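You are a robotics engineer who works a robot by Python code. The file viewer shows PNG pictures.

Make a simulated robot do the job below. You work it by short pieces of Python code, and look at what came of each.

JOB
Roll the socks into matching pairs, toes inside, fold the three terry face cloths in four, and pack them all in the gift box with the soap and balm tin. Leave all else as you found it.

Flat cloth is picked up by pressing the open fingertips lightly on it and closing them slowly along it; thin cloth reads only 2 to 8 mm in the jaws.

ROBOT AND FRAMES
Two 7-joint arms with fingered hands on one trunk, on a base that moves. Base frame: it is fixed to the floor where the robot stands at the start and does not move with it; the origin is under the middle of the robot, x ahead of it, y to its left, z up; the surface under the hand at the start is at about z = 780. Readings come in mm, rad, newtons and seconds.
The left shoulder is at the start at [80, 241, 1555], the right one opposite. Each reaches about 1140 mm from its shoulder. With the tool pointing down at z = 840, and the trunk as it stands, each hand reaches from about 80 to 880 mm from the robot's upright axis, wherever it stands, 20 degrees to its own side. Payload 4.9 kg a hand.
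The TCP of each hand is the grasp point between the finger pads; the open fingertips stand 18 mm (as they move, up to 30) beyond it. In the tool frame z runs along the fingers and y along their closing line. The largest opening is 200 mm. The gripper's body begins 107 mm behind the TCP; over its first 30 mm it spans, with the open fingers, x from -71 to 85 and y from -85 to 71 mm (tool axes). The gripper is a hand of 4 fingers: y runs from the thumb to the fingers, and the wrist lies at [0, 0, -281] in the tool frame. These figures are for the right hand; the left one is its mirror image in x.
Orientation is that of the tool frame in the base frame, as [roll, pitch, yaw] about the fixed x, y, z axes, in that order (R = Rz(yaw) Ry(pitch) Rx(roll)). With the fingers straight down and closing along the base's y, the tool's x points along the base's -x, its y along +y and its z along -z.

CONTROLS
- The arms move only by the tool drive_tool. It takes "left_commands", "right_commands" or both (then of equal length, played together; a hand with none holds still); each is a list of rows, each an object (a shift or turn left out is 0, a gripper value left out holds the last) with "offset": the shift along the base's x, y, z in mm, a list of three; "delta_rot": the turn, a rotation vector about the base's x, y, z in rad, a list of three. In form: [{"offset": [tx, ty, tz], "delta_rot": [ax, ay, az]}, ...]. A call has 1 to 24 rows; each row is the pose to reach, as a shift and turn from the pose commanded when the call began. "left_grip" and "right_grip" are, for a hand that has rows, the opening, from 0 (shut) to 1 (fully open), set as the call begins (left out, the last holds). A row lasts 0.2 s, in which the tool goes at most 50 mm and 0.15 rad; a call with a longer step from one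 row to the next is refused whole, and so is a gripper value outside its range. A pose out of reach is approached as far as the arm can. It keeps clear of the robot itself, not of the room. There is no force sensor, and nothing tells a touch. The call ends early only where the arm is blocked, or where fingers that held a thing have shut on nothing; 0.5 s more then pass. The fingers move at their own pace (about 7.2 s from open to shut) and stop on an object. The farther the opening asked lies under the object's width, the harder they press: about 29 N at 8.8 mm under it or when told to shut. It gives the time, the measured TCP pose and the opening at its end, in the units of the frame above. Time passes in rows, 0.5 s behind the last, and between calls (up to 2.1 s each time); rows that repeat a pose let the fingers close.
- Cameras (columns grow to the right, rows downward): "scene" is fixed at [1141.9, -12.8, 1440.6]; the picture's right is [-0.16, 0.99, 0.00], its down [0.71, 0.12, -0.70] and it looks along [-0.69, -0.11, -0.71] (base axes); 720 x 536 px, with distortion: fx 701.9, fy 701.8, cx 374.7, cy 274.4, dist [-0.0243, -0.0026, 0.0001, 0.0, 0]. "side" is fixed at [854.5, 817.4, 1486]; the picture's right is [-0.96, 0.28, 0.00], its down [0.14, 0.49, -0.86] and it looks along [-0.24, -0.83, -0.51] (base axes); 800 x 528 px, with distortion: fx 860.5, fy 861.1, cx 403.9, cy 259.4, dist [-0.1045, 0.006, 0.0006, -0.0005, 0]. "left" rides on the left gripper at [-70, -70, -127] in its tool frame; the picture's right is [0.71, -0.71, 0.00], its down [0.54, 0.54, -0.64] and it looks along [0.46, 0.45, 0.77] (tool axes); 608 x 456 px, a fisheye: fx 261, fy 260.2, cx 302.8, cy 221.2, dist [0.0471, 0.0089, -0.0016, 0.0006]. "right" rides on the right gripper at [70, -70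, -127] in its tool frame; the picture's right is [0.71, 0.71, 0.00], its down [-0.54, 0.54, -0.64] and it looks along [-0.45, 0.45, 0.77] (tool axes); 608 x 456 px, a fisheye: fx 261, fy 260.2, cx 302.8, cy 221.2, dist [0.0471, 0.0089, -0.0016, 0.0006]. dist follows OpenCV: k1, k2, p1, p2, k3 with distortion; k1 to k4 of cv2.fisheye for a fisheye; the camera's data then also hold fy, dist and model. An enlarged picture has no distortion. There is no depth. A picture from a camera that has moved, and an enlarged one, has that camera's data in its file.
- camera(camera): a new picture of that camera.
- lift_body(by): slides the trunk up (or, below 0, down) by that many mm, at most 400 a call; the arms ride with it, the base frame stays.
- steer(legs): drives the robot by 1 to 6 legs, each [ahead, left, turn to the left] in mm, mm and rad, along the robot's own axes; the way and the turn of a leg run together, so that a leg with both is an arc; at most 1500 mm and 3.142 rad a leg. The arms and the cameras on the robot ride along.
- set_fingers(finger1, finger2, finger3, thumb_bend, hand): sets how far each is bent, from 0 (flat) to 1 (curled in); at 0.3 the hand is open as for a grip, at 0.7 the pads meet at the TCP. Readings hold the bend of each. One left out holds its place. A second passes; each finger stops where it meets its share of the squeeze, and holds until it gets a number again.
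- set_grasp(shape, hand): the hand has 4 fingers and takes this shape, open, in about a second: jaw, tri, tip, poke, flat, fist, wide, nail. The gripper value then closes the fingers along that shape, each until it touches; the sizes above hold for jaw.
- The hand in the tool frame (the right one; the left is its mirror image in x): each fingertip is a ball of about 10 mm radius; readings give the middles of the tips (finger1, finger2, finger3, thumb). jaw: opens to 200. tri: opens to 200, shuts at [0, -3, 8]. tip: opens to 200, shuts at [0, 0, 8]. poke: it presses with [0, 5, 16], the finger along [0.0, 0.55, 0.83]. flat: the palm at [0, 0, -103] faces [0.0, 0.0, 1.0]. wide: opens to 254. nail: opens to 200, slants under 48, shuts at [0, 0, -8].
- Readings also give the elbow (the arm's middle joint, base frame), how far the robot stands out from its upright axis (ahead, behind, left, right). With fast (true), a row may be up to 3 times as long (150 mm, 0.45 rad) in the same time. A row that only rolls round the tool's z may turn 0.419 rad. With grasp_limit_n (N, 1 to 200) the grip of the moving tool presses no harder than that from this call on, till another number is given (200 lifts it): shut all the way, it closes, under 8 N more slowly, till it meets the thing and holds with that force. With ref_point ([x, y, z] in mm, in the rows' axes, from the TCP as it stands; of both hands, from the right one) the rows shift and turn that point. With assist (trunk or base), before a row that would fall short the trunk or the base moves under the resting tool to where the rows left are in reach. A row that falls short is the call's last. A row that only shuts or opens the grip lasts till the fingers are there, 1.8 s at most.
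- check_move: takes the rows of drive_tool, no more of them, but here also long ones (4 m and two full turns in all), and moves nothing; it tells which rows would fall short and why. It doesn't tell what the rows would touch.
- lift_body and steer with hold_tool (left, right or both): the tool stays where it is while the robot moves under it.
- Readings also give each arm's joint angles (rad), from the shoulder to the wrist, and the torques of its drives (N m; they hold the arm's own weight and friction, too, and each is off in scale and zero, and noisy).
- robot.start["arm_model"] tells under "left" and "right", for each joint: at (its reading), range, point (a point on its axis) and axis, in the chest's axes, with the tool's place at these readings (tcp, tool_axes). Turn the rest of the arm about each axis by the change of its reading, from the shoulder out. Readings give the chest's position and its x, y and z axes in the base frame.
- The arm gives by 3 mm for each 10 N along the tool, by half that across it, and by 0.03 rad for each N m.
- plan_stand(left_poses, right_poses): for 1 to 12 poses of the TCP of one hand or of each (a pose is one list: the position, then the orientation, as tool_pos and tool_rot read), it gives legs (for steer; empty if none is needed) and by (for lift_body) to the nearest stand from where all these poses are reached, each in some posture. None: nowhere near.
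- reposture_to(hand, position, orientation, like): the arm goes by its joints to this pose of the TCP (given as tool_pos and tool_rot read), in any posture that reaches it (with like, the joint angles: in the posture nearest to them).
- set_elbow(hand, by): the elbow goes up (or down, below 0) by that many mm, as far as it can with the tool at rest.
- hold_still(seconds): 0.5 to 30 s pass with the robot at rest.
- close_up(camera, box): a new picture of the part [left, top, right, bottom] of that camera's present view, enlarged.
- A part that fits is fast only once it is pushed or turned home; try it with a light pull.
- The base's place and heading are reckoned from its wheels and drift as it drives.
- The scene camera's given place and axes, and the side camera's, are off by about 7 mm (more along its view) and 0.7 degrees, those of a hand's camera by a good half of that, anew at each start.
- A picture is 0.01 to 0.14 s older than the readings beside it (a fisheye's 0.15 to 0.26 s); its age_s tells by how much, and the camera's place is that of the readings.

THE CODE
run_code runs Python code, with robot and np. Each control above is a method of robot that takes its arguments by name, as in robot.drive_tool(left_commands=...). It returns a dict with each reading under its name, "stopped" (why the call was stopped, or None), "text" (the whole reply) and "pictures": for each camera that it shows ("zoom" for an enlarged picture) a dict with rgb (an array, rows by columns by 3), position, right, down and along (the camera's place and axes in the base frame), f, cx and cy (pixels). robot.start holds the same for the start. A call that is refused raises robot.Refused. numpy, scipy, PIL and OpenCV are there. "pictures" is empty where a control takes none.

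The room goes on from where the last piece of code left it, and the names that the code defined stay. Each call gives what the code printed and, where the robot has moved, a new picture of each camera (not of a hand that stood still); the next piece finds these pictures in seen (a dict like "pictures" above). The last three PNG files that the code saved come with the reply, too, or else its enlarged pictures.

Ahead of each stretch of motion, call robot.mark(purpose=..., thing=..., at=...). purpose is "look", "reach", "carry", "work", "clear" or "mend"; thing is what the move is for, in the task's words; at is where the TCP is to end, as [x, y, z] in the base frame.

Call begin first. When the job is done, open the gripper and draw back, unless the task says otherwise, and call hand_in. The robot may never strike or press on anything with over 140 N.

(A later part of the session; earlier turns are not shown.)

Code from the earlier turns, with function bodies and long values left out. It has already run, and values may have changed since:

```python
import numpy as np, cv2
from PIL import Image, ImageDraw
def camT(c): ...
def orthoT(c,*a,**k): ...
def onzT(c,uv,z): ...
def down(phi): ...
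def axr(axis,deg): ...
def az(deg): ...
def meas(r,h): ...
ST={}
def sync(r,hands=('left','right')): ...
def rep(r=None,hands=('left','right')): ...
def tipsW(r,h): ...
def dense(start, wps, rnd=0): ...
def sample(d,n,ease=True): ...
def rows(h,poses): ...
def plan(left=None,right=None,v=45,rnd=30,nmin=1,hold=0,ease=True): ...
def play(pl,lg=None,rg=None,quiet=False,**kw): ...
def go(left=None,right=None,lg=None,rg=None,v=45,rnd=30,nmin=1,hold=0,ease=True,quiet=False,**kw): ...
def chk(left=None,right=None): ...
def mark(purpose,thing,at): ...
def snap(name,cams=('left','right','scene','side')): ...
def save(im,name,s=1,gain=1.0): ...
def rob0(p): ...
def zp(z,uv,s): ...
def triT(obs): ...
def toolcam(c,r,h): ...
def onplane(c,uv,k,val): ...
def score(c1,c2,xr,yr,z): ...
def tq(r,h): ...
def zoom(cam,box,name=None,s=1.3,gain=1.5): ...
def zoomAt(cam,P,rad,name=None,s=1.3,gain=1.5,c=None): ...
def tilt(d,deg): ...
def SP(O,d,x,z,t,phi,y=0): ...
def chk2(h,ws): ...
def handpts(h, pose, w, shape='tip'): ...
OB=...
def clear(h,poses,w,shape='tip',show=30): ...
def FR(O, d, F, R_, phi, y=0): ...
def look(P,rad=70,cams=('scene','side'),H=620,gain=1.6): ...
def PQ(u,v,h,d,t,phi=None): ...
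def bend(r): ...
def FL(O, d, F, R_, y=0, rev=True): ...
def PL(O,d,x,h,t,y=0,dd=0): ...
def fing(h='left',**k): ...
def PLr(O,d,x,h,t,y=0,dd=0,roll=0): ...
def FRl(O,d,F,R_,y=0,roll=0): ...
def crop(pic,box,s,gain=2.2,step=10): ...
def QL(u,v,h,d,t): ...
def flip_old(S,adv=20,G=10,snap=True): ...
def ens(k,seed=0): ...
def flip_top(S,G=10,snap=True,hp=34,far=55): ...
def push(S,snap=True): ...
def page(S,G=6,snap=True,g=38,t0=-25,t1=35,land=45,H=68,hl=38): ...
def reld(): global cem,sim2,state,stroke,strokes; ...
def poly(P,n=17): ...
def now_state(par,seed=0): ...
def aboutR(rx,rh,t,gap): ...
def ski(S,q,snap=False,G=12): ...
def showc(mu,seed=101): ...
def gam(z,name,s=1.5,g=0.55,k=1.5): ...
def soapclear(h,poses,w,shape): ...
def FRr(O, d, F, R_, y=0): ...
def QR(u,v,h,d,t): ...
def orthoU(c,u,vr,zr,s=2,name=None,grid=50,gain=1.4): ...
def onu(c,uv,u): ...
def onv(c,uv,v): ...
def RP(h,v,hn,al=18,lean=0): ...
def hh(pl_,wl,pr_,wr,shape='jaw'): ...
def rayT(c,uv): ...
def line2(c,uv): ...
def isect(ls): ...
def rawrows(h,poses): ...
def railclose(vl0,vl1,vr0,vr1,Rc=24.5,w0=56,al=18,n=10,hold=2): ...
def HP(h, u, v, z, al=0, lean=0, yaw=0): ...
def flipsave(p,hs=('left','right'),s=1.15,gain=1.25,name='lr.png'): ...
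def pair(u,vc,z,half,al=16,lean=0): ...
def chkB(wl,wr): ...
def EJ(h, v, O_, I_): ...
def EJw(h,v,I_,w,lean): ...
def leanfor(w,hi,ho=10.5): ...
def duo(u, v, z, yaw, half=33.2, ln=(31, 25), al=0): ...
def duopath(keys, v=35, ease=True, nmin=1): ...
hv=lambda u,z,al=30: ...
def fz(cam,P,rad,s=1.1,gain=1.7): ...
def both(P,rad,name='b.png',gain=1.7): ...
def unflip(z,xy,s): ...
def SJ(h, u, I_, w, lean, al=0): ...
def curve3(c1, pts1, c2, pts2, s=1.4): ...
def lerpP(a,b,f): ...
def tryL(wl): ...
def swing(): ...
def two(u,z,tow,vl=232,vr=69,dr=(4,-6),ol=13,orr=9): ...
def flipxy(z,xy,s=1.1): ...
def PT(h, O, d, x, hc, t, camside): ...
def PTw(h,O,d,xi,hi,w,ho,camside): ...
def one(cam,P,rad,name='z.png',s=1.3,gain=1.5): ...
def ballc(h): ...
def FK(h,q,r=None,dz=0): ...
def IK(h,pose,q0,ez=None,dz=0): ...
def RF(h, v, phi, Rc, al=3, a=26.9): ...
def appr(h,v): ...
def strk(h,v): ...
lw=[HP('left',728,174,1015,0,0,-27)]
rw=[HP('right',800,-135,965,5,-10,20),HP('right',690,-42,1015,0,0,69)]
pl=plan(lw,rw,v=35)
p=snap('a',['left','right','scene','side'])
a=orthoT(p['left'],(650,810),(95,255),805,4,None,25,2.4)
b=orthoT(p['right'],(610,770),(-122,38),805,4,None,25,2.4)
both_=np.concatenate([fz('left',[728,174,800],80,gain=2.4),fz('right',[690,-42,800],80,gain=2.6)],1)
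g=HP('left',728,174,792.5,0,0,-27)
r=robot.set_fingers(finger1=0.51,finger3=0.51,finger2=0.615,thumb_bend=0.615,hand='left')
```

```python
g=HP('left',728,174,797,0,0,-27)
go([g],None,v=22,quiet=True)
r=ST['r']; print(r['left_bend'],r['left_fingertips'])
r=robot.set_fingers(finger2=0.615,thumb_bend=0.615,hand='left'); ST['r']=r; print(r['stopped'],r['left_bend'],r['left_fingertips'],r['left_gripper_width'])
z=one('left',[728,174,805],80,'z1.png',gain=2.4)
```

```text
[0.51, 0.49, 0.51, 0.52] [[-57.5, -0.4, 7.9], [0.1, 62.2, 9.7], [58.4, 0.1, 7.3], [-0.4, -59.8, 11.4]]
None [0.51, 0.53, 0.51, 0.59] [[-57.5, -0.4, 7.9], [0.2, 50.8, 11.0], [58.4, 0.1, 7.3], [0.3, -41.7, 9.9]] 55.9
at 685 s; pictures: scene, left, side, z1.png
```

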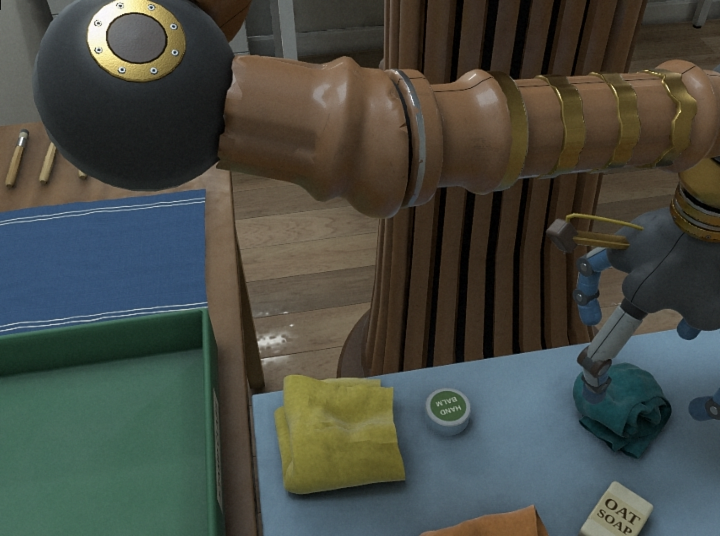

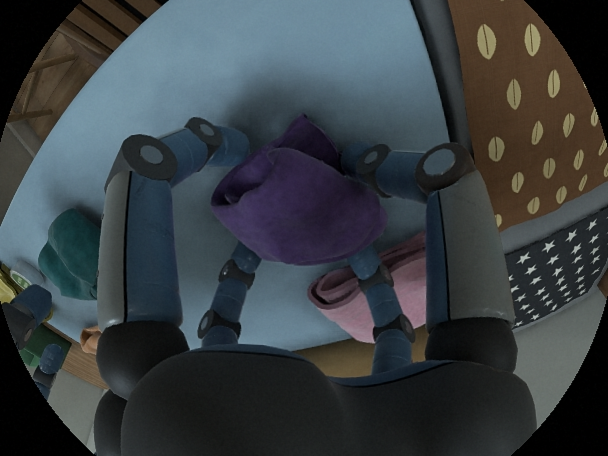

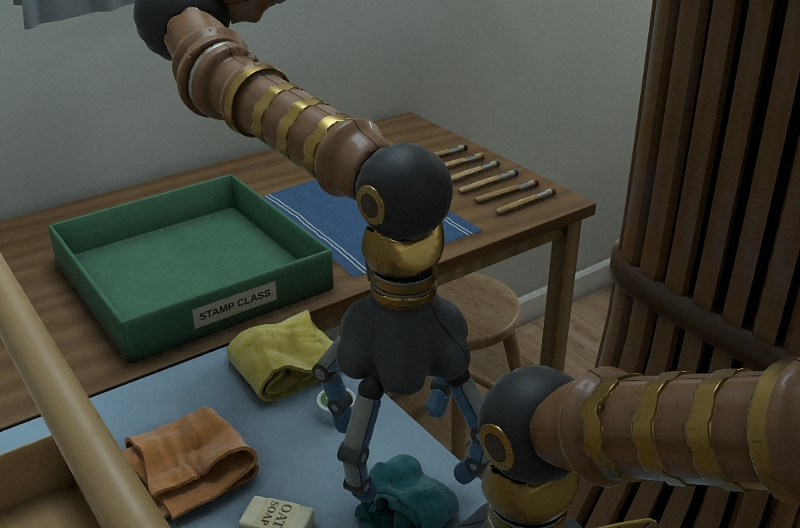

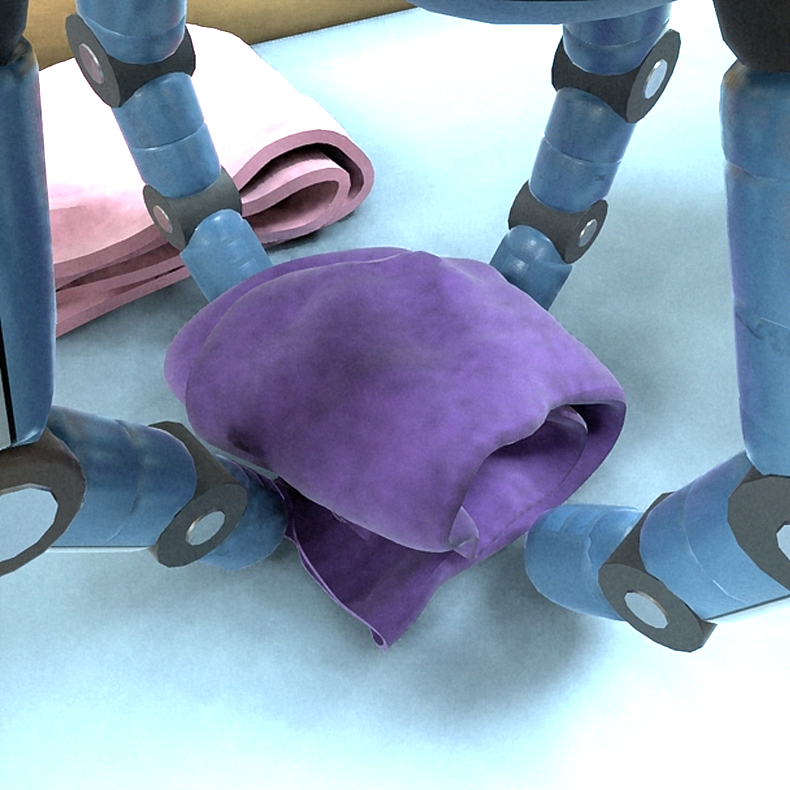

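```python
r=robot.hold_still(seconds=1.2); ST['r']=r; print(r['left_bend'],r['left_fingertips'],r['left_gripper_width'])
z=one('left',[728,174,805],80,'z1.png',gain=2.4)
```

```text
[0.51, 0.6, 0.51, 0.61] [[-57.5, -0.4, 7.9], [0.1, 33.5, 9.4], [58.4, 0.1, 7.3], [0.0, -32.0, 8.8]] 51.1
at 687 s; pictures: scene, left, side, z1.png
```

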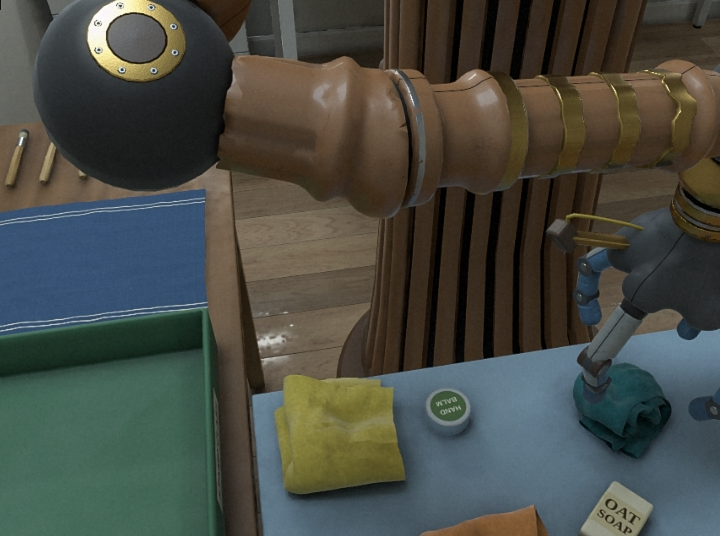

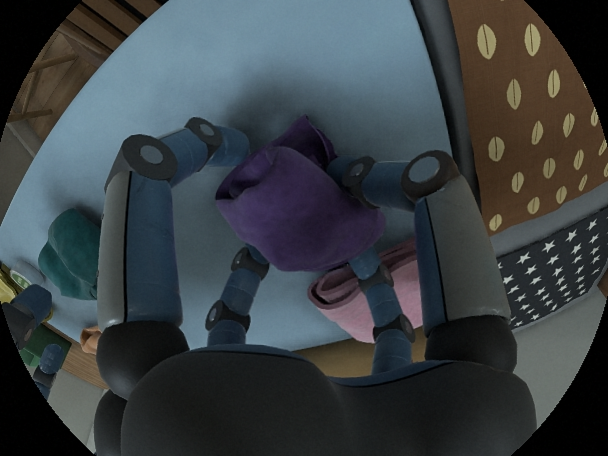

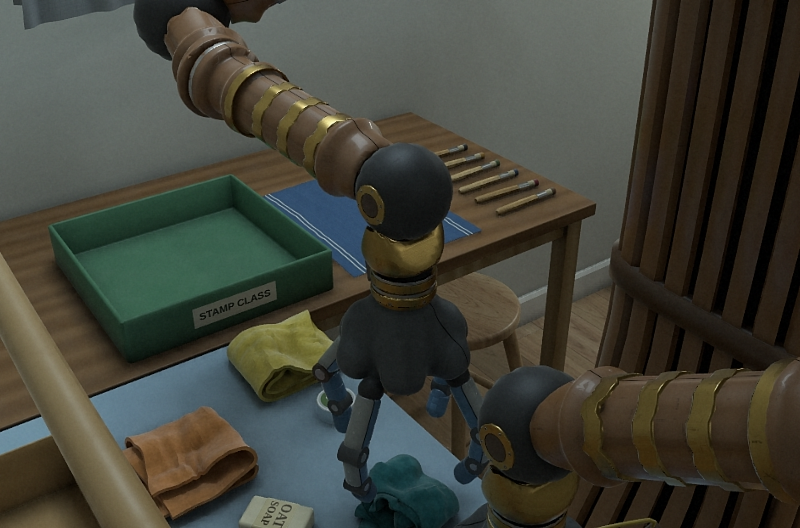

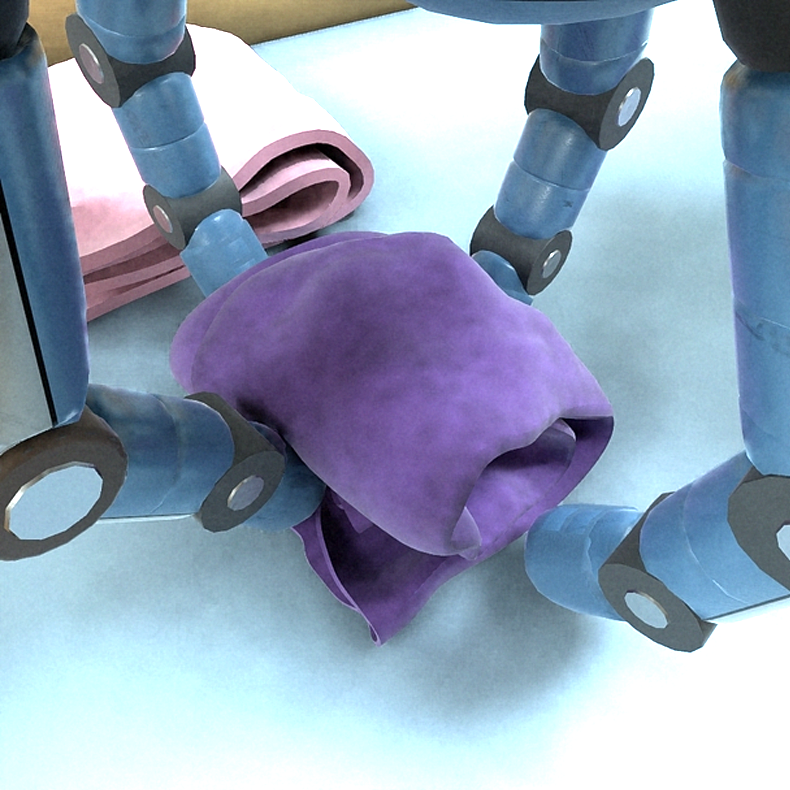

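```python
mark('carry','purple sock roll',[1067,97,808])
go([HP('left',732,172,880,0,0,-27)],None,v=20)
r=ST['r']; print(r['left_bend'],r['left_fingertips'])
z=one('left',[730,172,885],85,'z1.png',gain=2.4)
z=one('right',[730,172,860],90,'z2.png',gain=2.2)
```

```text
left pos [732.1 172.6 887.2] err [ 0.1  0.6 -0.8] roterr 0.2 y [ 0.31 -0.95 -0.  ] z [ 0.  0. -1.] w 51.0 fingers q [ 0.78  1.57 -2.25  2.2   1.13 -1.04  0.29]
t 688.8 stopped None base [258. -14.] 0.002 chest z 1419.8
[0.51, 0.61, 0.51, 0.61] [[-57.5, -0.4, 7.9], [-0.2, 33.3, 7.6], [58.4, 0.1, 7.3], [0.0, -32.0, 8.8]]
at 689 s; pictures: scene, left, side, z1.png, z2.png
```

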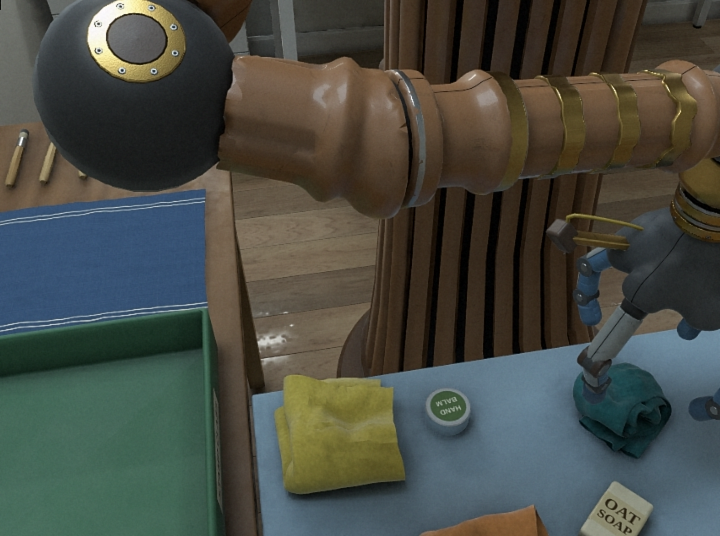

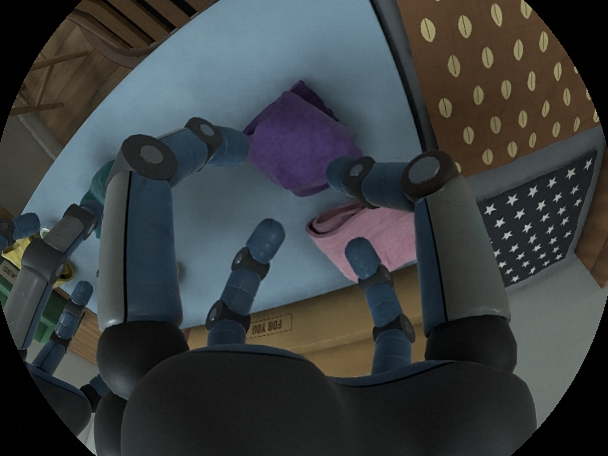

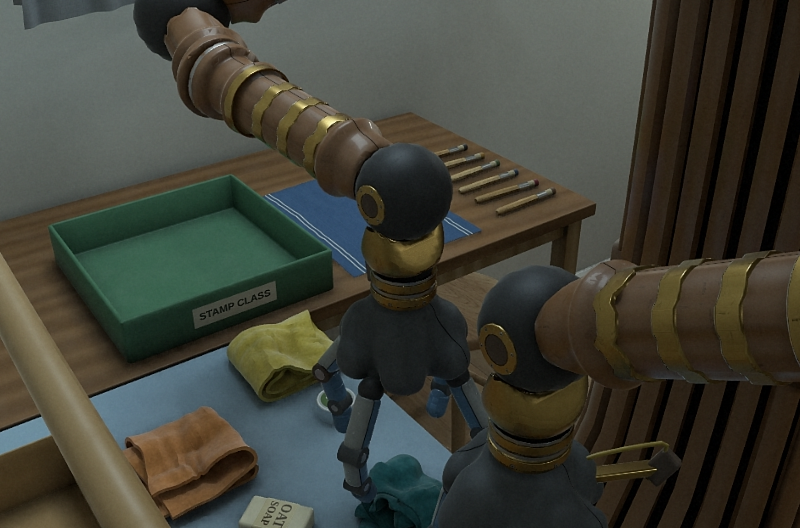

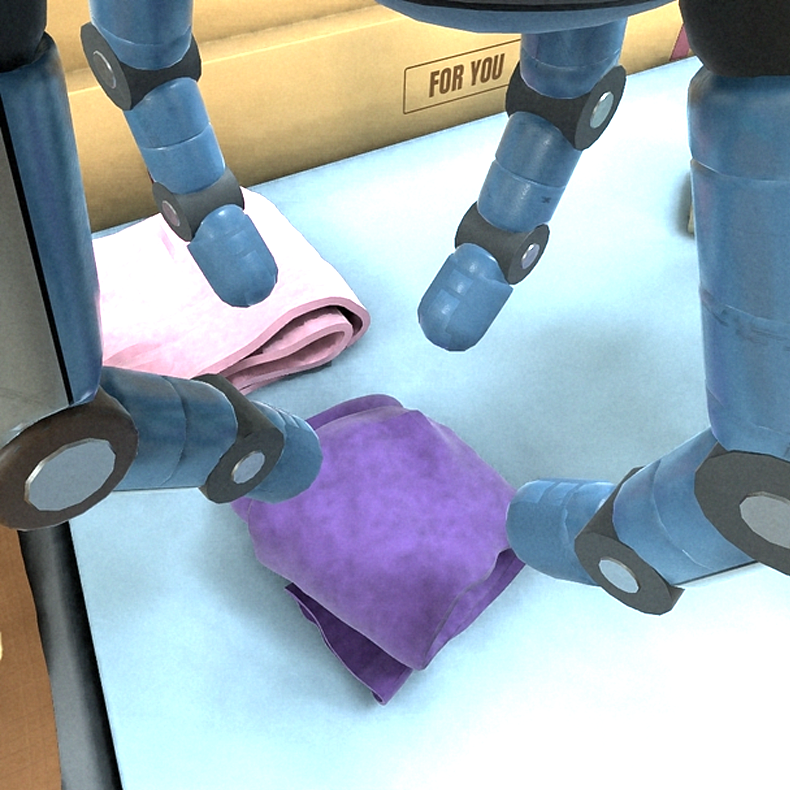

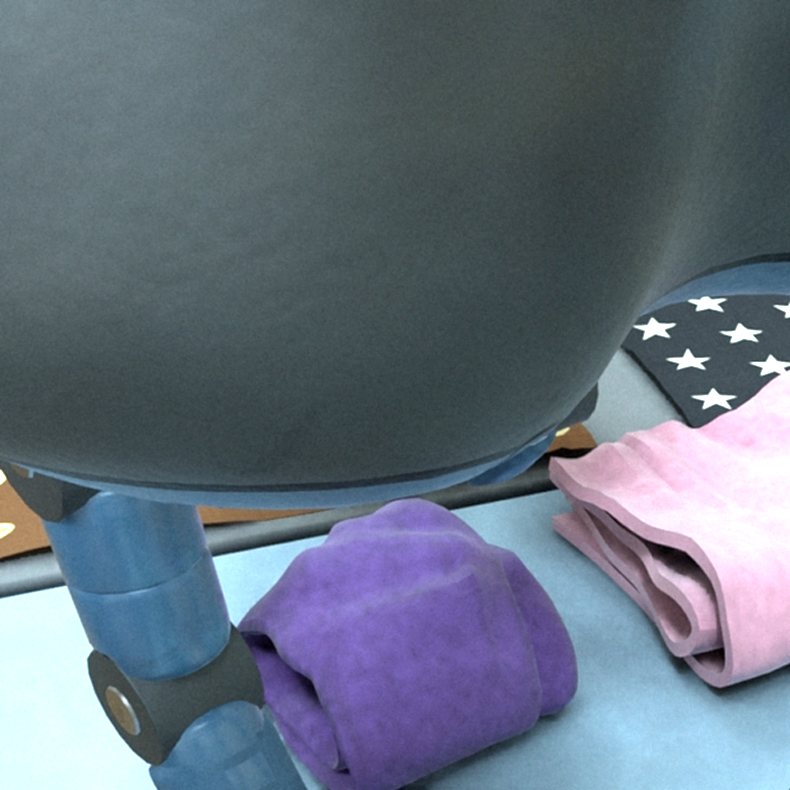

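```python
p=snap('a',['left'])
a=orthoT(p['left'],(650,810),(95,255),805,4,'o.png',25,2.4)
z=one('left',[728,174,800],70,'z1.png',gain=2.4)
```

```text
at 690 s; pictures: o.png, z1.png
```

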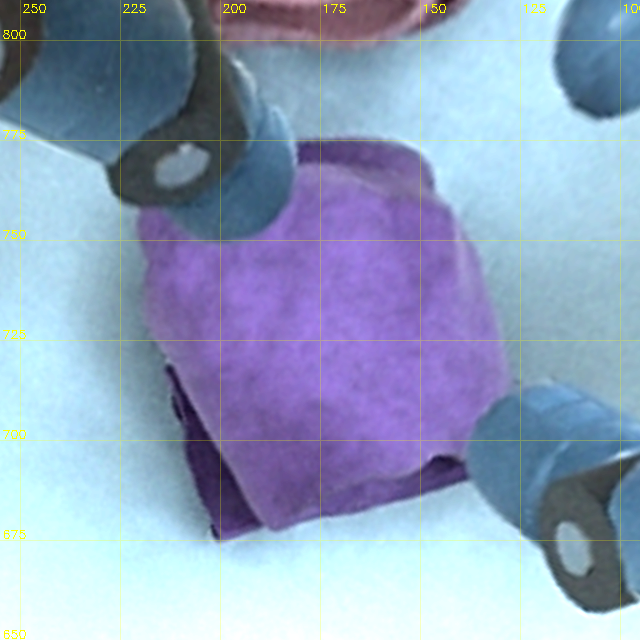

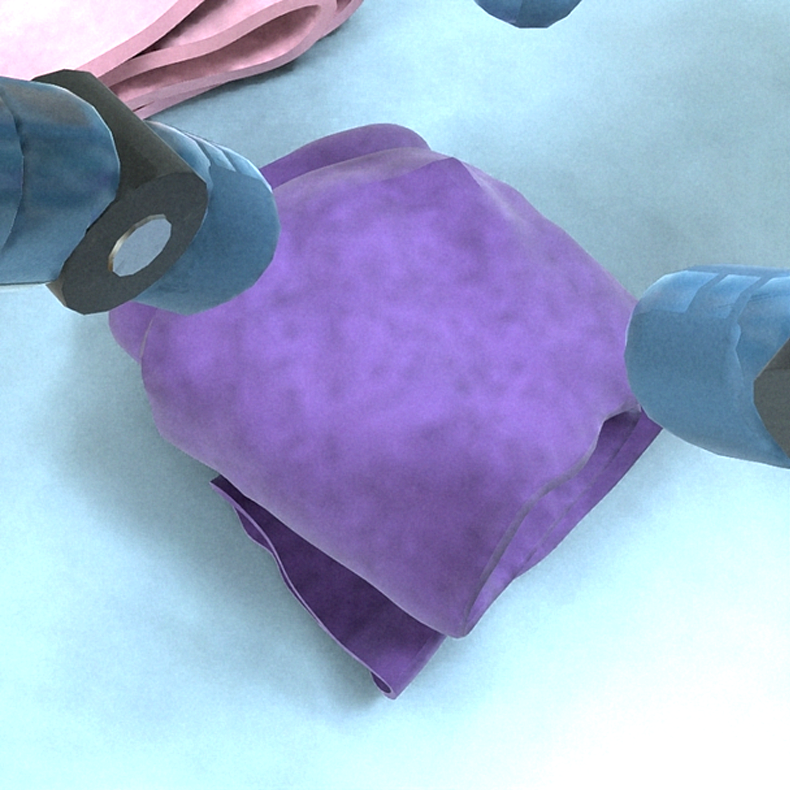

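```python
mark('mend','purple sock roll',[727,174,804])
zs=[878,874,870,866,862,858,854,850,845,838,826,812,801,796]
play({'left':[HP('left',732-5*min(1,i/8),172+2*min(1,i/8),z_,0,0,-28) for i,z_ in enumerate(zs)]},lg=0.52,grasp_limit_n=8)
r=robot.set_fingers(finger2=0.69,thumb_bend=0.69,hand='left'); ST['r']=r; print(r['stopped'],r['left_bend'],r['left_fingertips'],r['left_gripper_width'])
for k in range(3):
    t0=np.array(r['left_fingertips']); r=robot.hold_still(seconds=0.8); ST['r']=r; print(r['left_bend'],r['left_fingertips'])
    if np.abs(np.array(r['left_fingertips'])-t0).max()<3 or r['left_fingertips'][1][1]-r['left_fingertips'][3][1]<42: break
z=one('left',[728,174,805],80,'z1.png',gain=2.4)
z=one('right',[728,174,805],80,'z2.png',gain=2.2)
```

```text
left pos [727.2 173.9 802.8] err [ 0.2 -0.1 -1.2] roterr 0.2 y [ 0.3  -0.96 -0.  ] z [-0. -0. -1.] w 103.0 jaw q [ 0.76  1.44 -2.35  2.06  1.   -0.99  0.27]
t 692.6 stopped None base [258. -14.] 0.002 chest z 1420.0
None [0.49, 0.51, 0.49, 0.57] [[-62.2, -0.6, 8.9], [0.3, 56.5, 12.6], [61.2, -0.5, 7.8], [-0.1, -51.9, 13.7]] 65.9
[0.49, 0.51, 0.49, 0.61] [[-62.2, -0.6, 8.9], [-0.2, 54.4, 14.5], [61.2, -0.5, 7.8], [0.1, -48.3, 16.6]]
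[0.49, 0.51, 0.49, 0.63] [[-62.2, -0.6, 8.9], [-1.4, 52.5, 15.1], [61.2, -0.5, 7.8], [-0.3, -47.6, 17.2]]
at 695 s; pictures: scene, left, side, z1.png, z2.png
```

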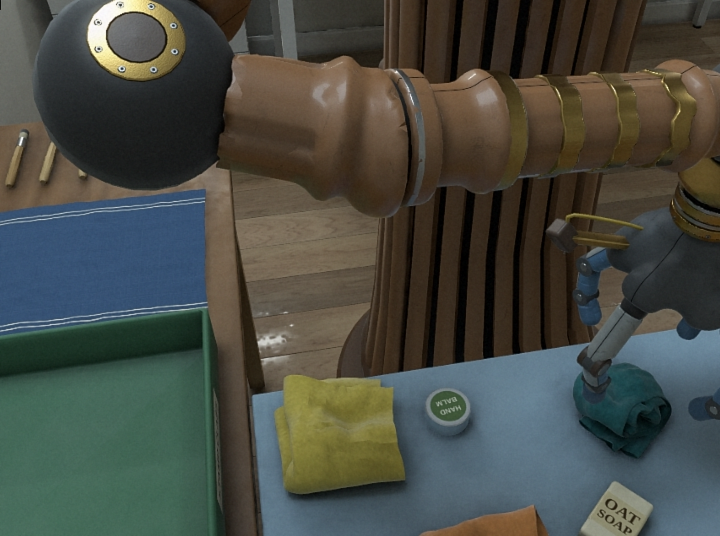

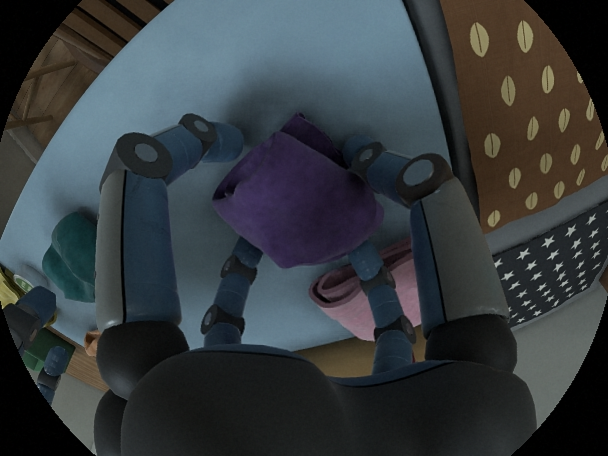

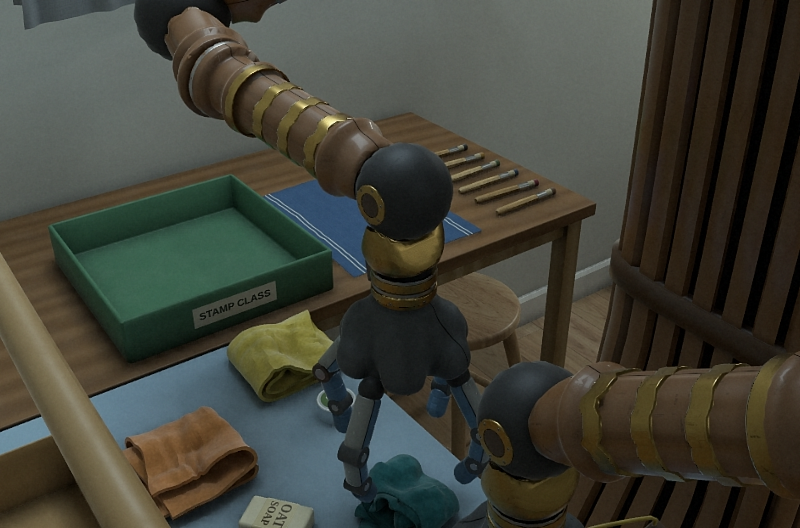

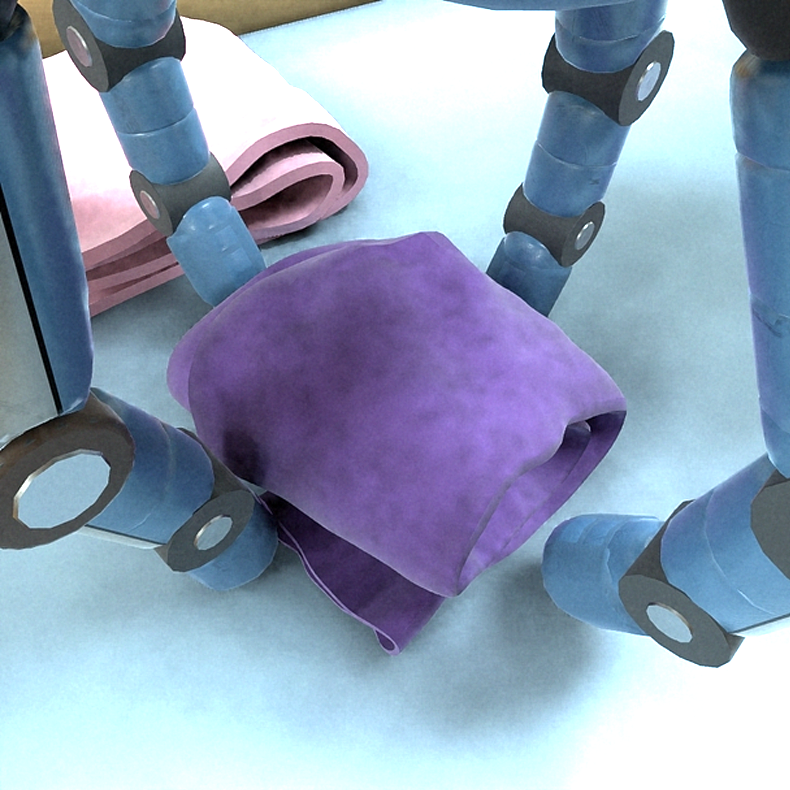

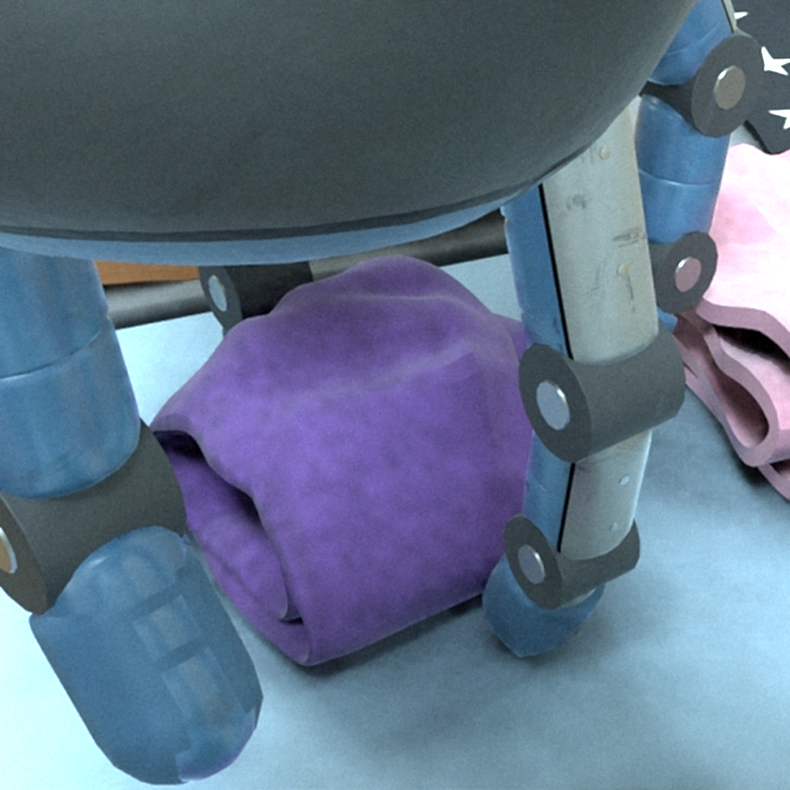

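```python
r=play({'left':[HP('left',727,174,z_,0,0,-28) for z_ in (799,801,802,802,801,799)]})
r=ST['r']; print(r['left_bend'],r['left_fingertips'])
z=one('left',[728,174,805],80,'z1.png',gain=2.4)
z=one('right',[728,174,805],80,'z2.png',gain=2.2)
```

```text
left pos [726.7 174.3 807.2] err [-0.3  0.3  0.2] roterr 0.3 y [ 0.29 -0.96 -0.01] z [-0.    0.01 -1.  ] w 59.6 fingers q [ 0.76  1.44 -2.35  2.07  1.   -1.    0.27]
t 697.1 stopped None base [258. -14.] 0.002 chest z 1420.1
[0.49, 0.51, 0.49, 0.64] [[-62.2, -0.6, 8.9], [-1.4, 52.5, 15.1], [61.2, -0.5, 7.8], [0.2, -41.0, 17.0]]
at 697 s; pictures: scene, left, side, z1.png, z2.png
```

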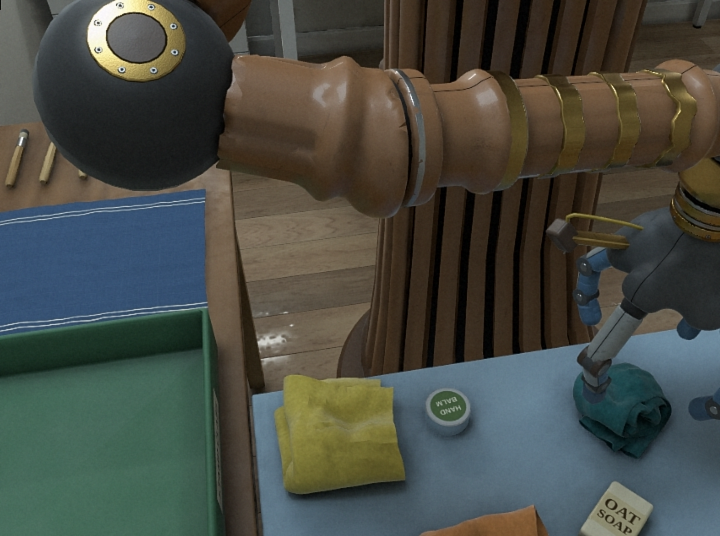

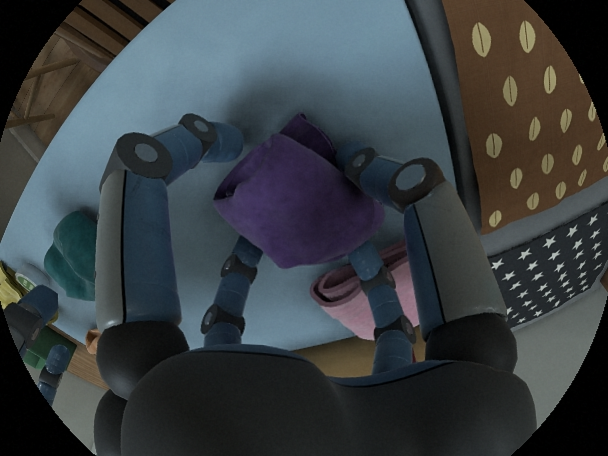

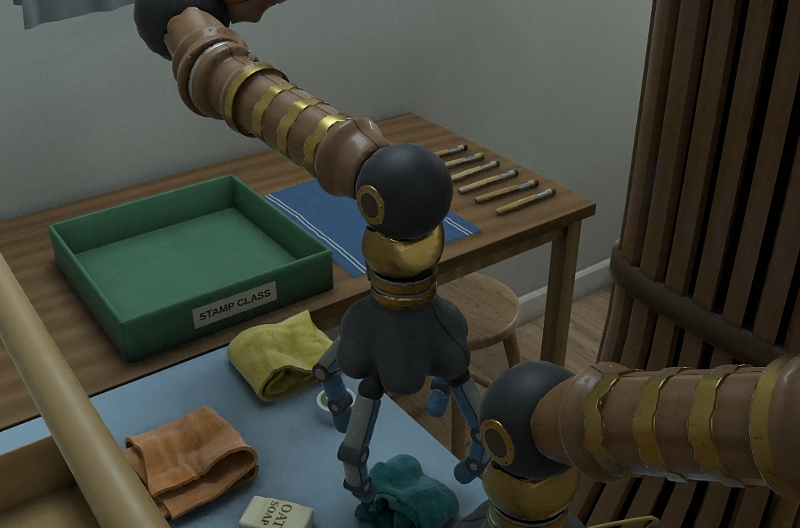

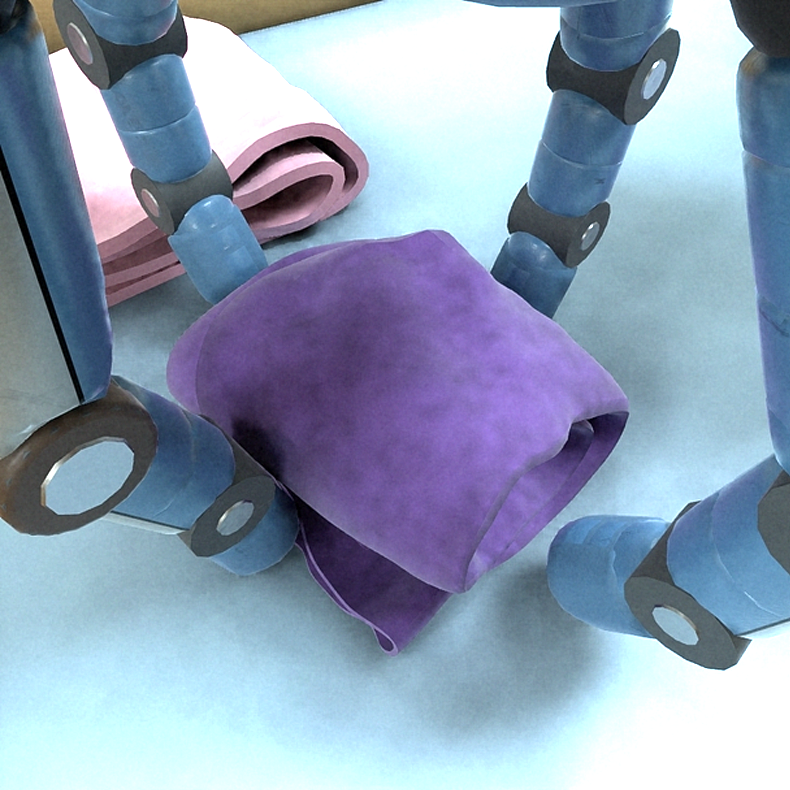

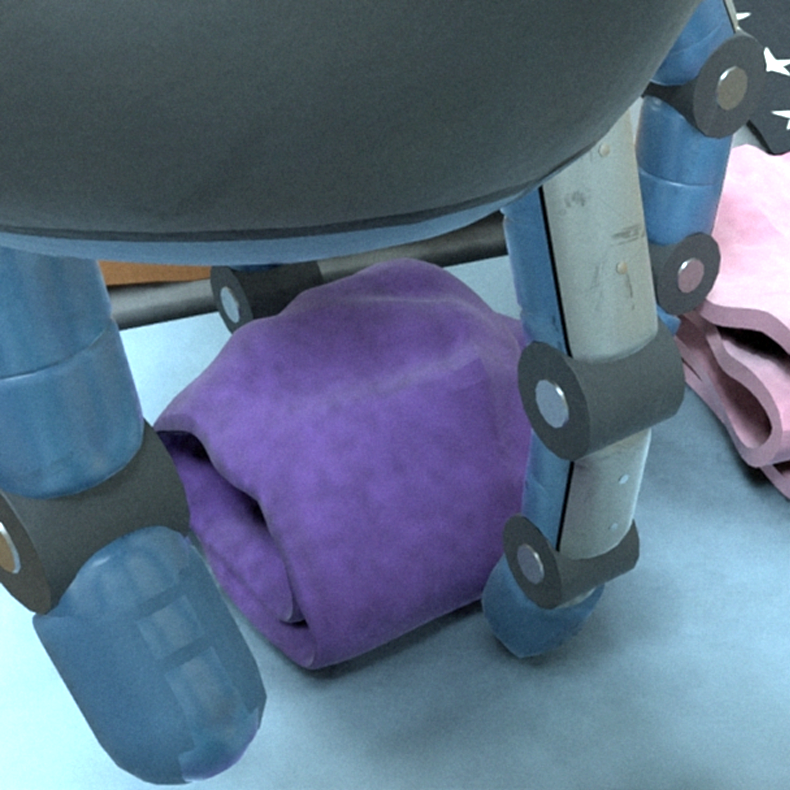

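```python
play({'left':[HP('left',727,174,802.5,0,0,-28)]},grasp_limit_n=7,quiet=True)
r=robot.set_fingers(finger2=0.68,thumb_bend=0.68,hand='left'); ST['r']=r; print(r['stopped'],r['left_bend'],r['left_fingertips'],r['left_gripper_width'])
z=one('left',[728,174,805],80,'z1.png',gain=2.4)
```

```text
None [0.49, 0.53, 0.49, 0.68] [[-62.2, -0.6, 8.9], [0.6, 47.9, 15.0], [61.2, -0.5, 7.8], [0.0, -14.9, 9.4]] 48.6
at 699 s; pictures: scene, left, side, z1.png
```

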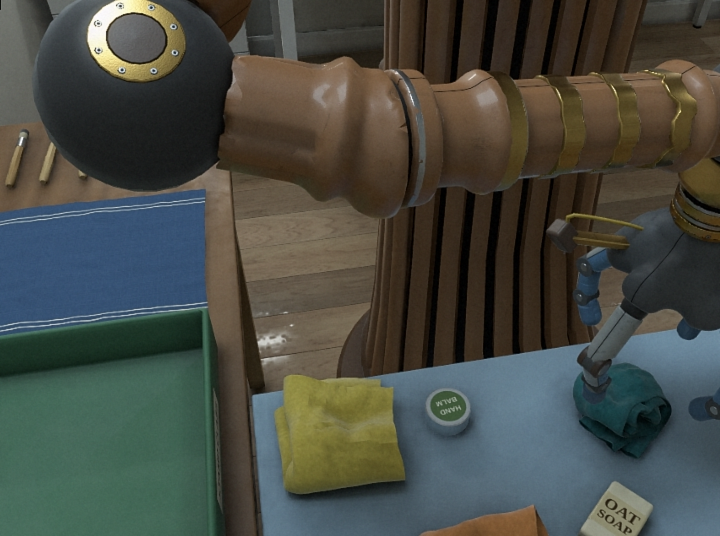

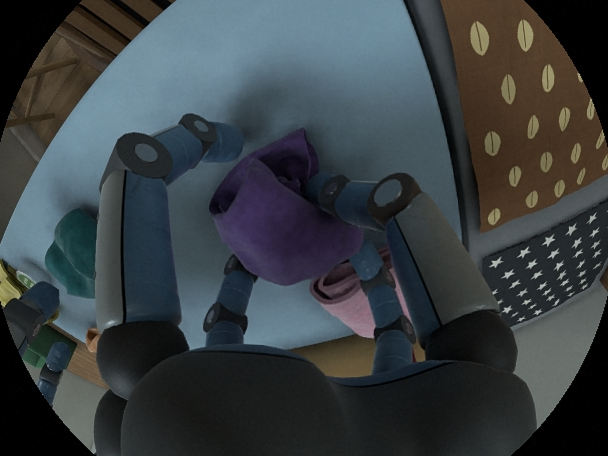

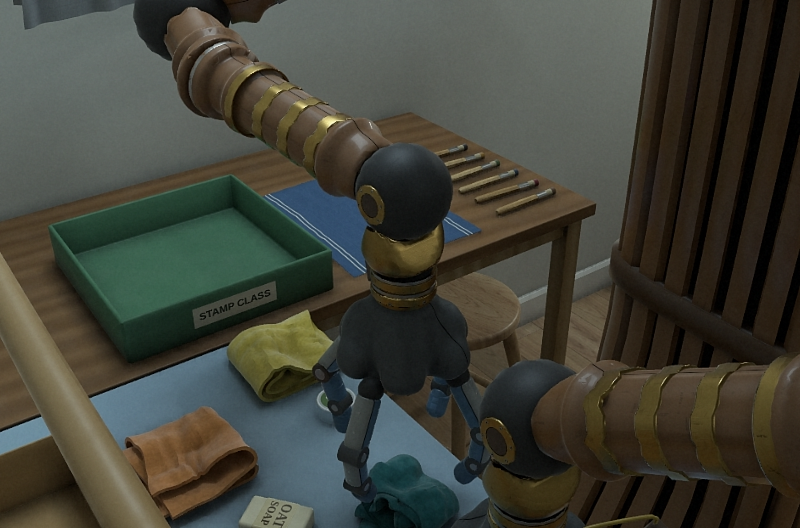

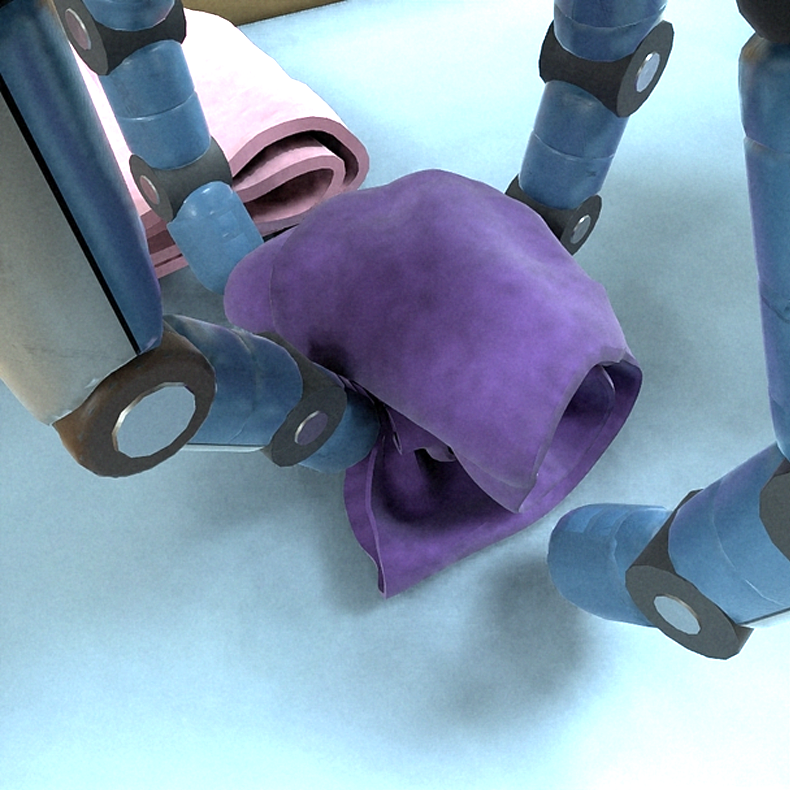

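```python
r=robot.hold_still(seconds=1.2); ST['r']=r; print(r['left_bend'],r['left_fingertips'],r['left_gripper_width'])
z=one('left',[728,174,805],80,'z1.png',gain=2.4)
z=one('right',[728,174,805],80,'z2.png',gain=2.2)
```

```text
[0.49, 0.62, 0.49, 0.68] [[-62.2, -0.6, 8.9], [0.4, 25.9, 12.3], [61.2, -0.5, 7.8], [0.0, -14.9, 9.4]] 48.7
at 702 s; pictures: scene, side, z1.png, z2.png
```

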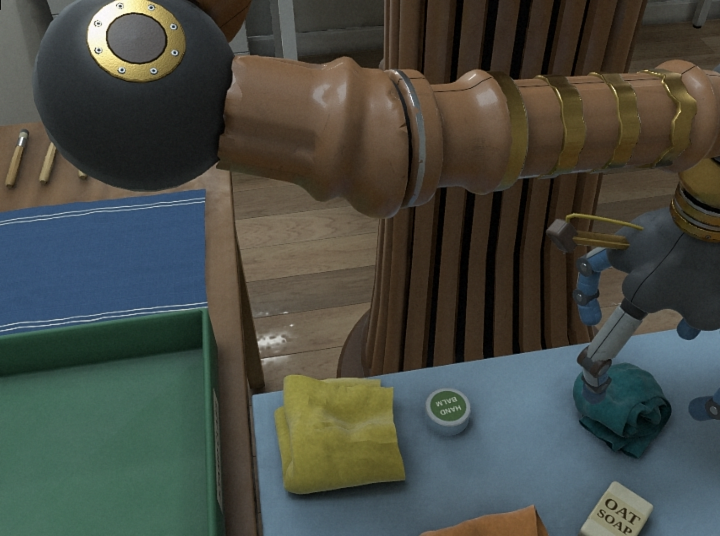

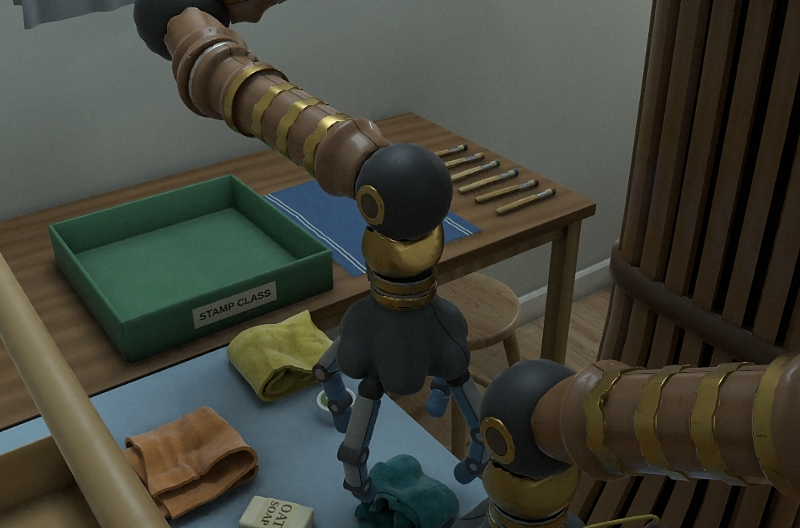

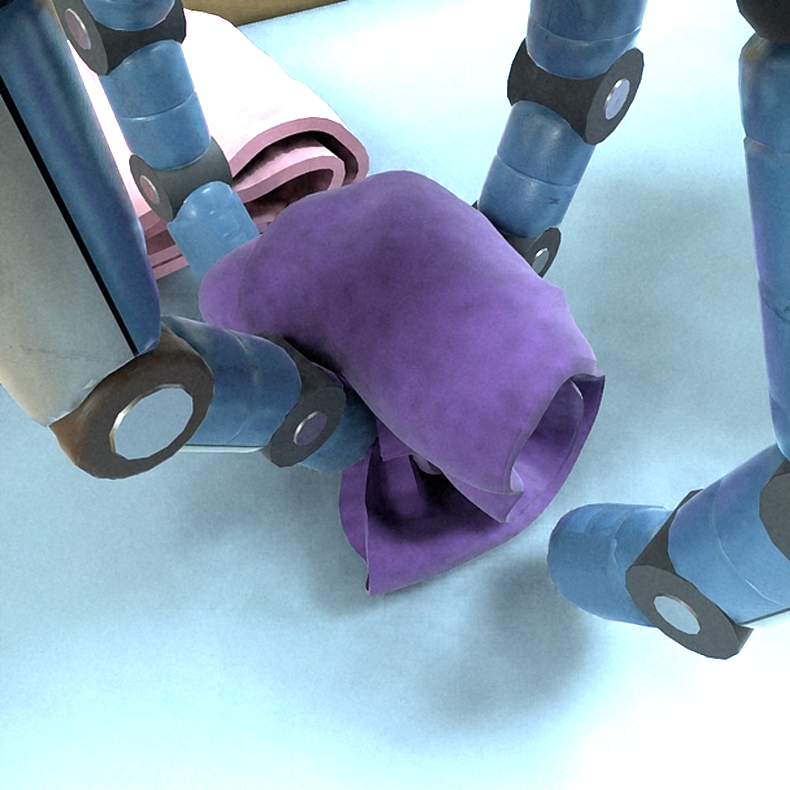

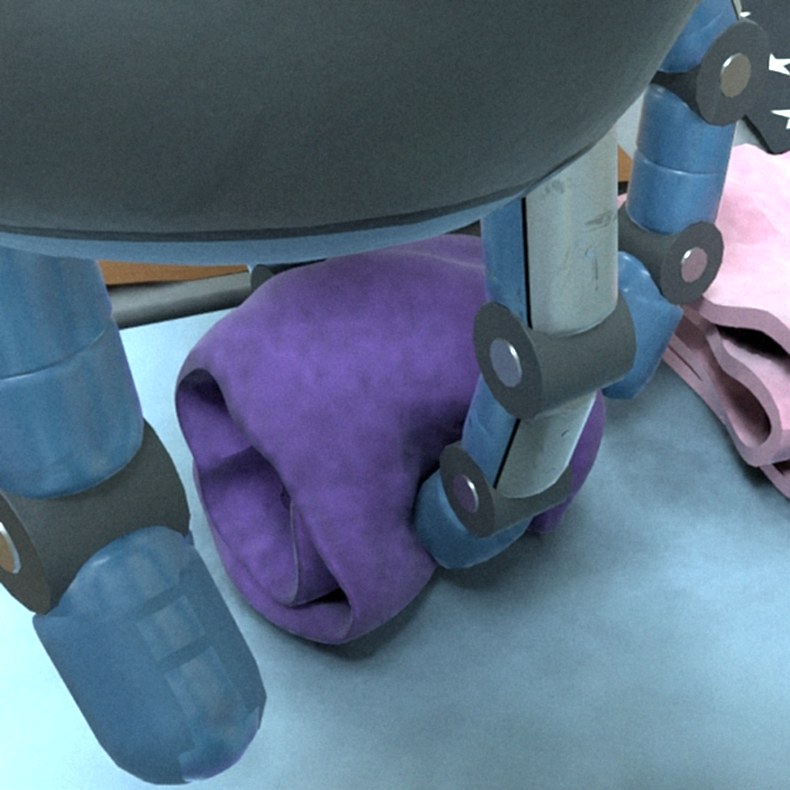

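```python
mark('carry','purple sock roll',[1067,97,812])
play({'left':[HP('left',727+0.05*(z_-802),174,z_,0,0,-28) for z_ in (803,805,811,822,840,860,877,885)]})
r=ST['r']; print(r['left_bend'],r['left_fingertips'])
z=one('left',[731,174,885],85,'z1.png',gain=2.4)
p=snap('a',['left','right']); flipsave(p,gain=1.6)
```

```text
left pos [731.4 174.  892.5] err [ 0.2 -0.  -0.5] roterr 0.2 y [ 0.3  -0.96 -0.  ] z [-0.  0. -1.] w 48.9 fingers q [ 0.78  1.59 -2.25  2.21  1.14 -1.03  0.27]
t 703.6 stopped None base [258. -14.] 0.002 chest z 1419.7
[0.49, 0.65, 0.49, 0.68] [[-62.2, -0.6, 8.9], [-1.7, 20.8, 9.5], [61.2, -0.5, 7.8], [-0.1, -15.5, 8.8]]
at 704 s; pictures: scene, left, side, z1.png, lr.png
```

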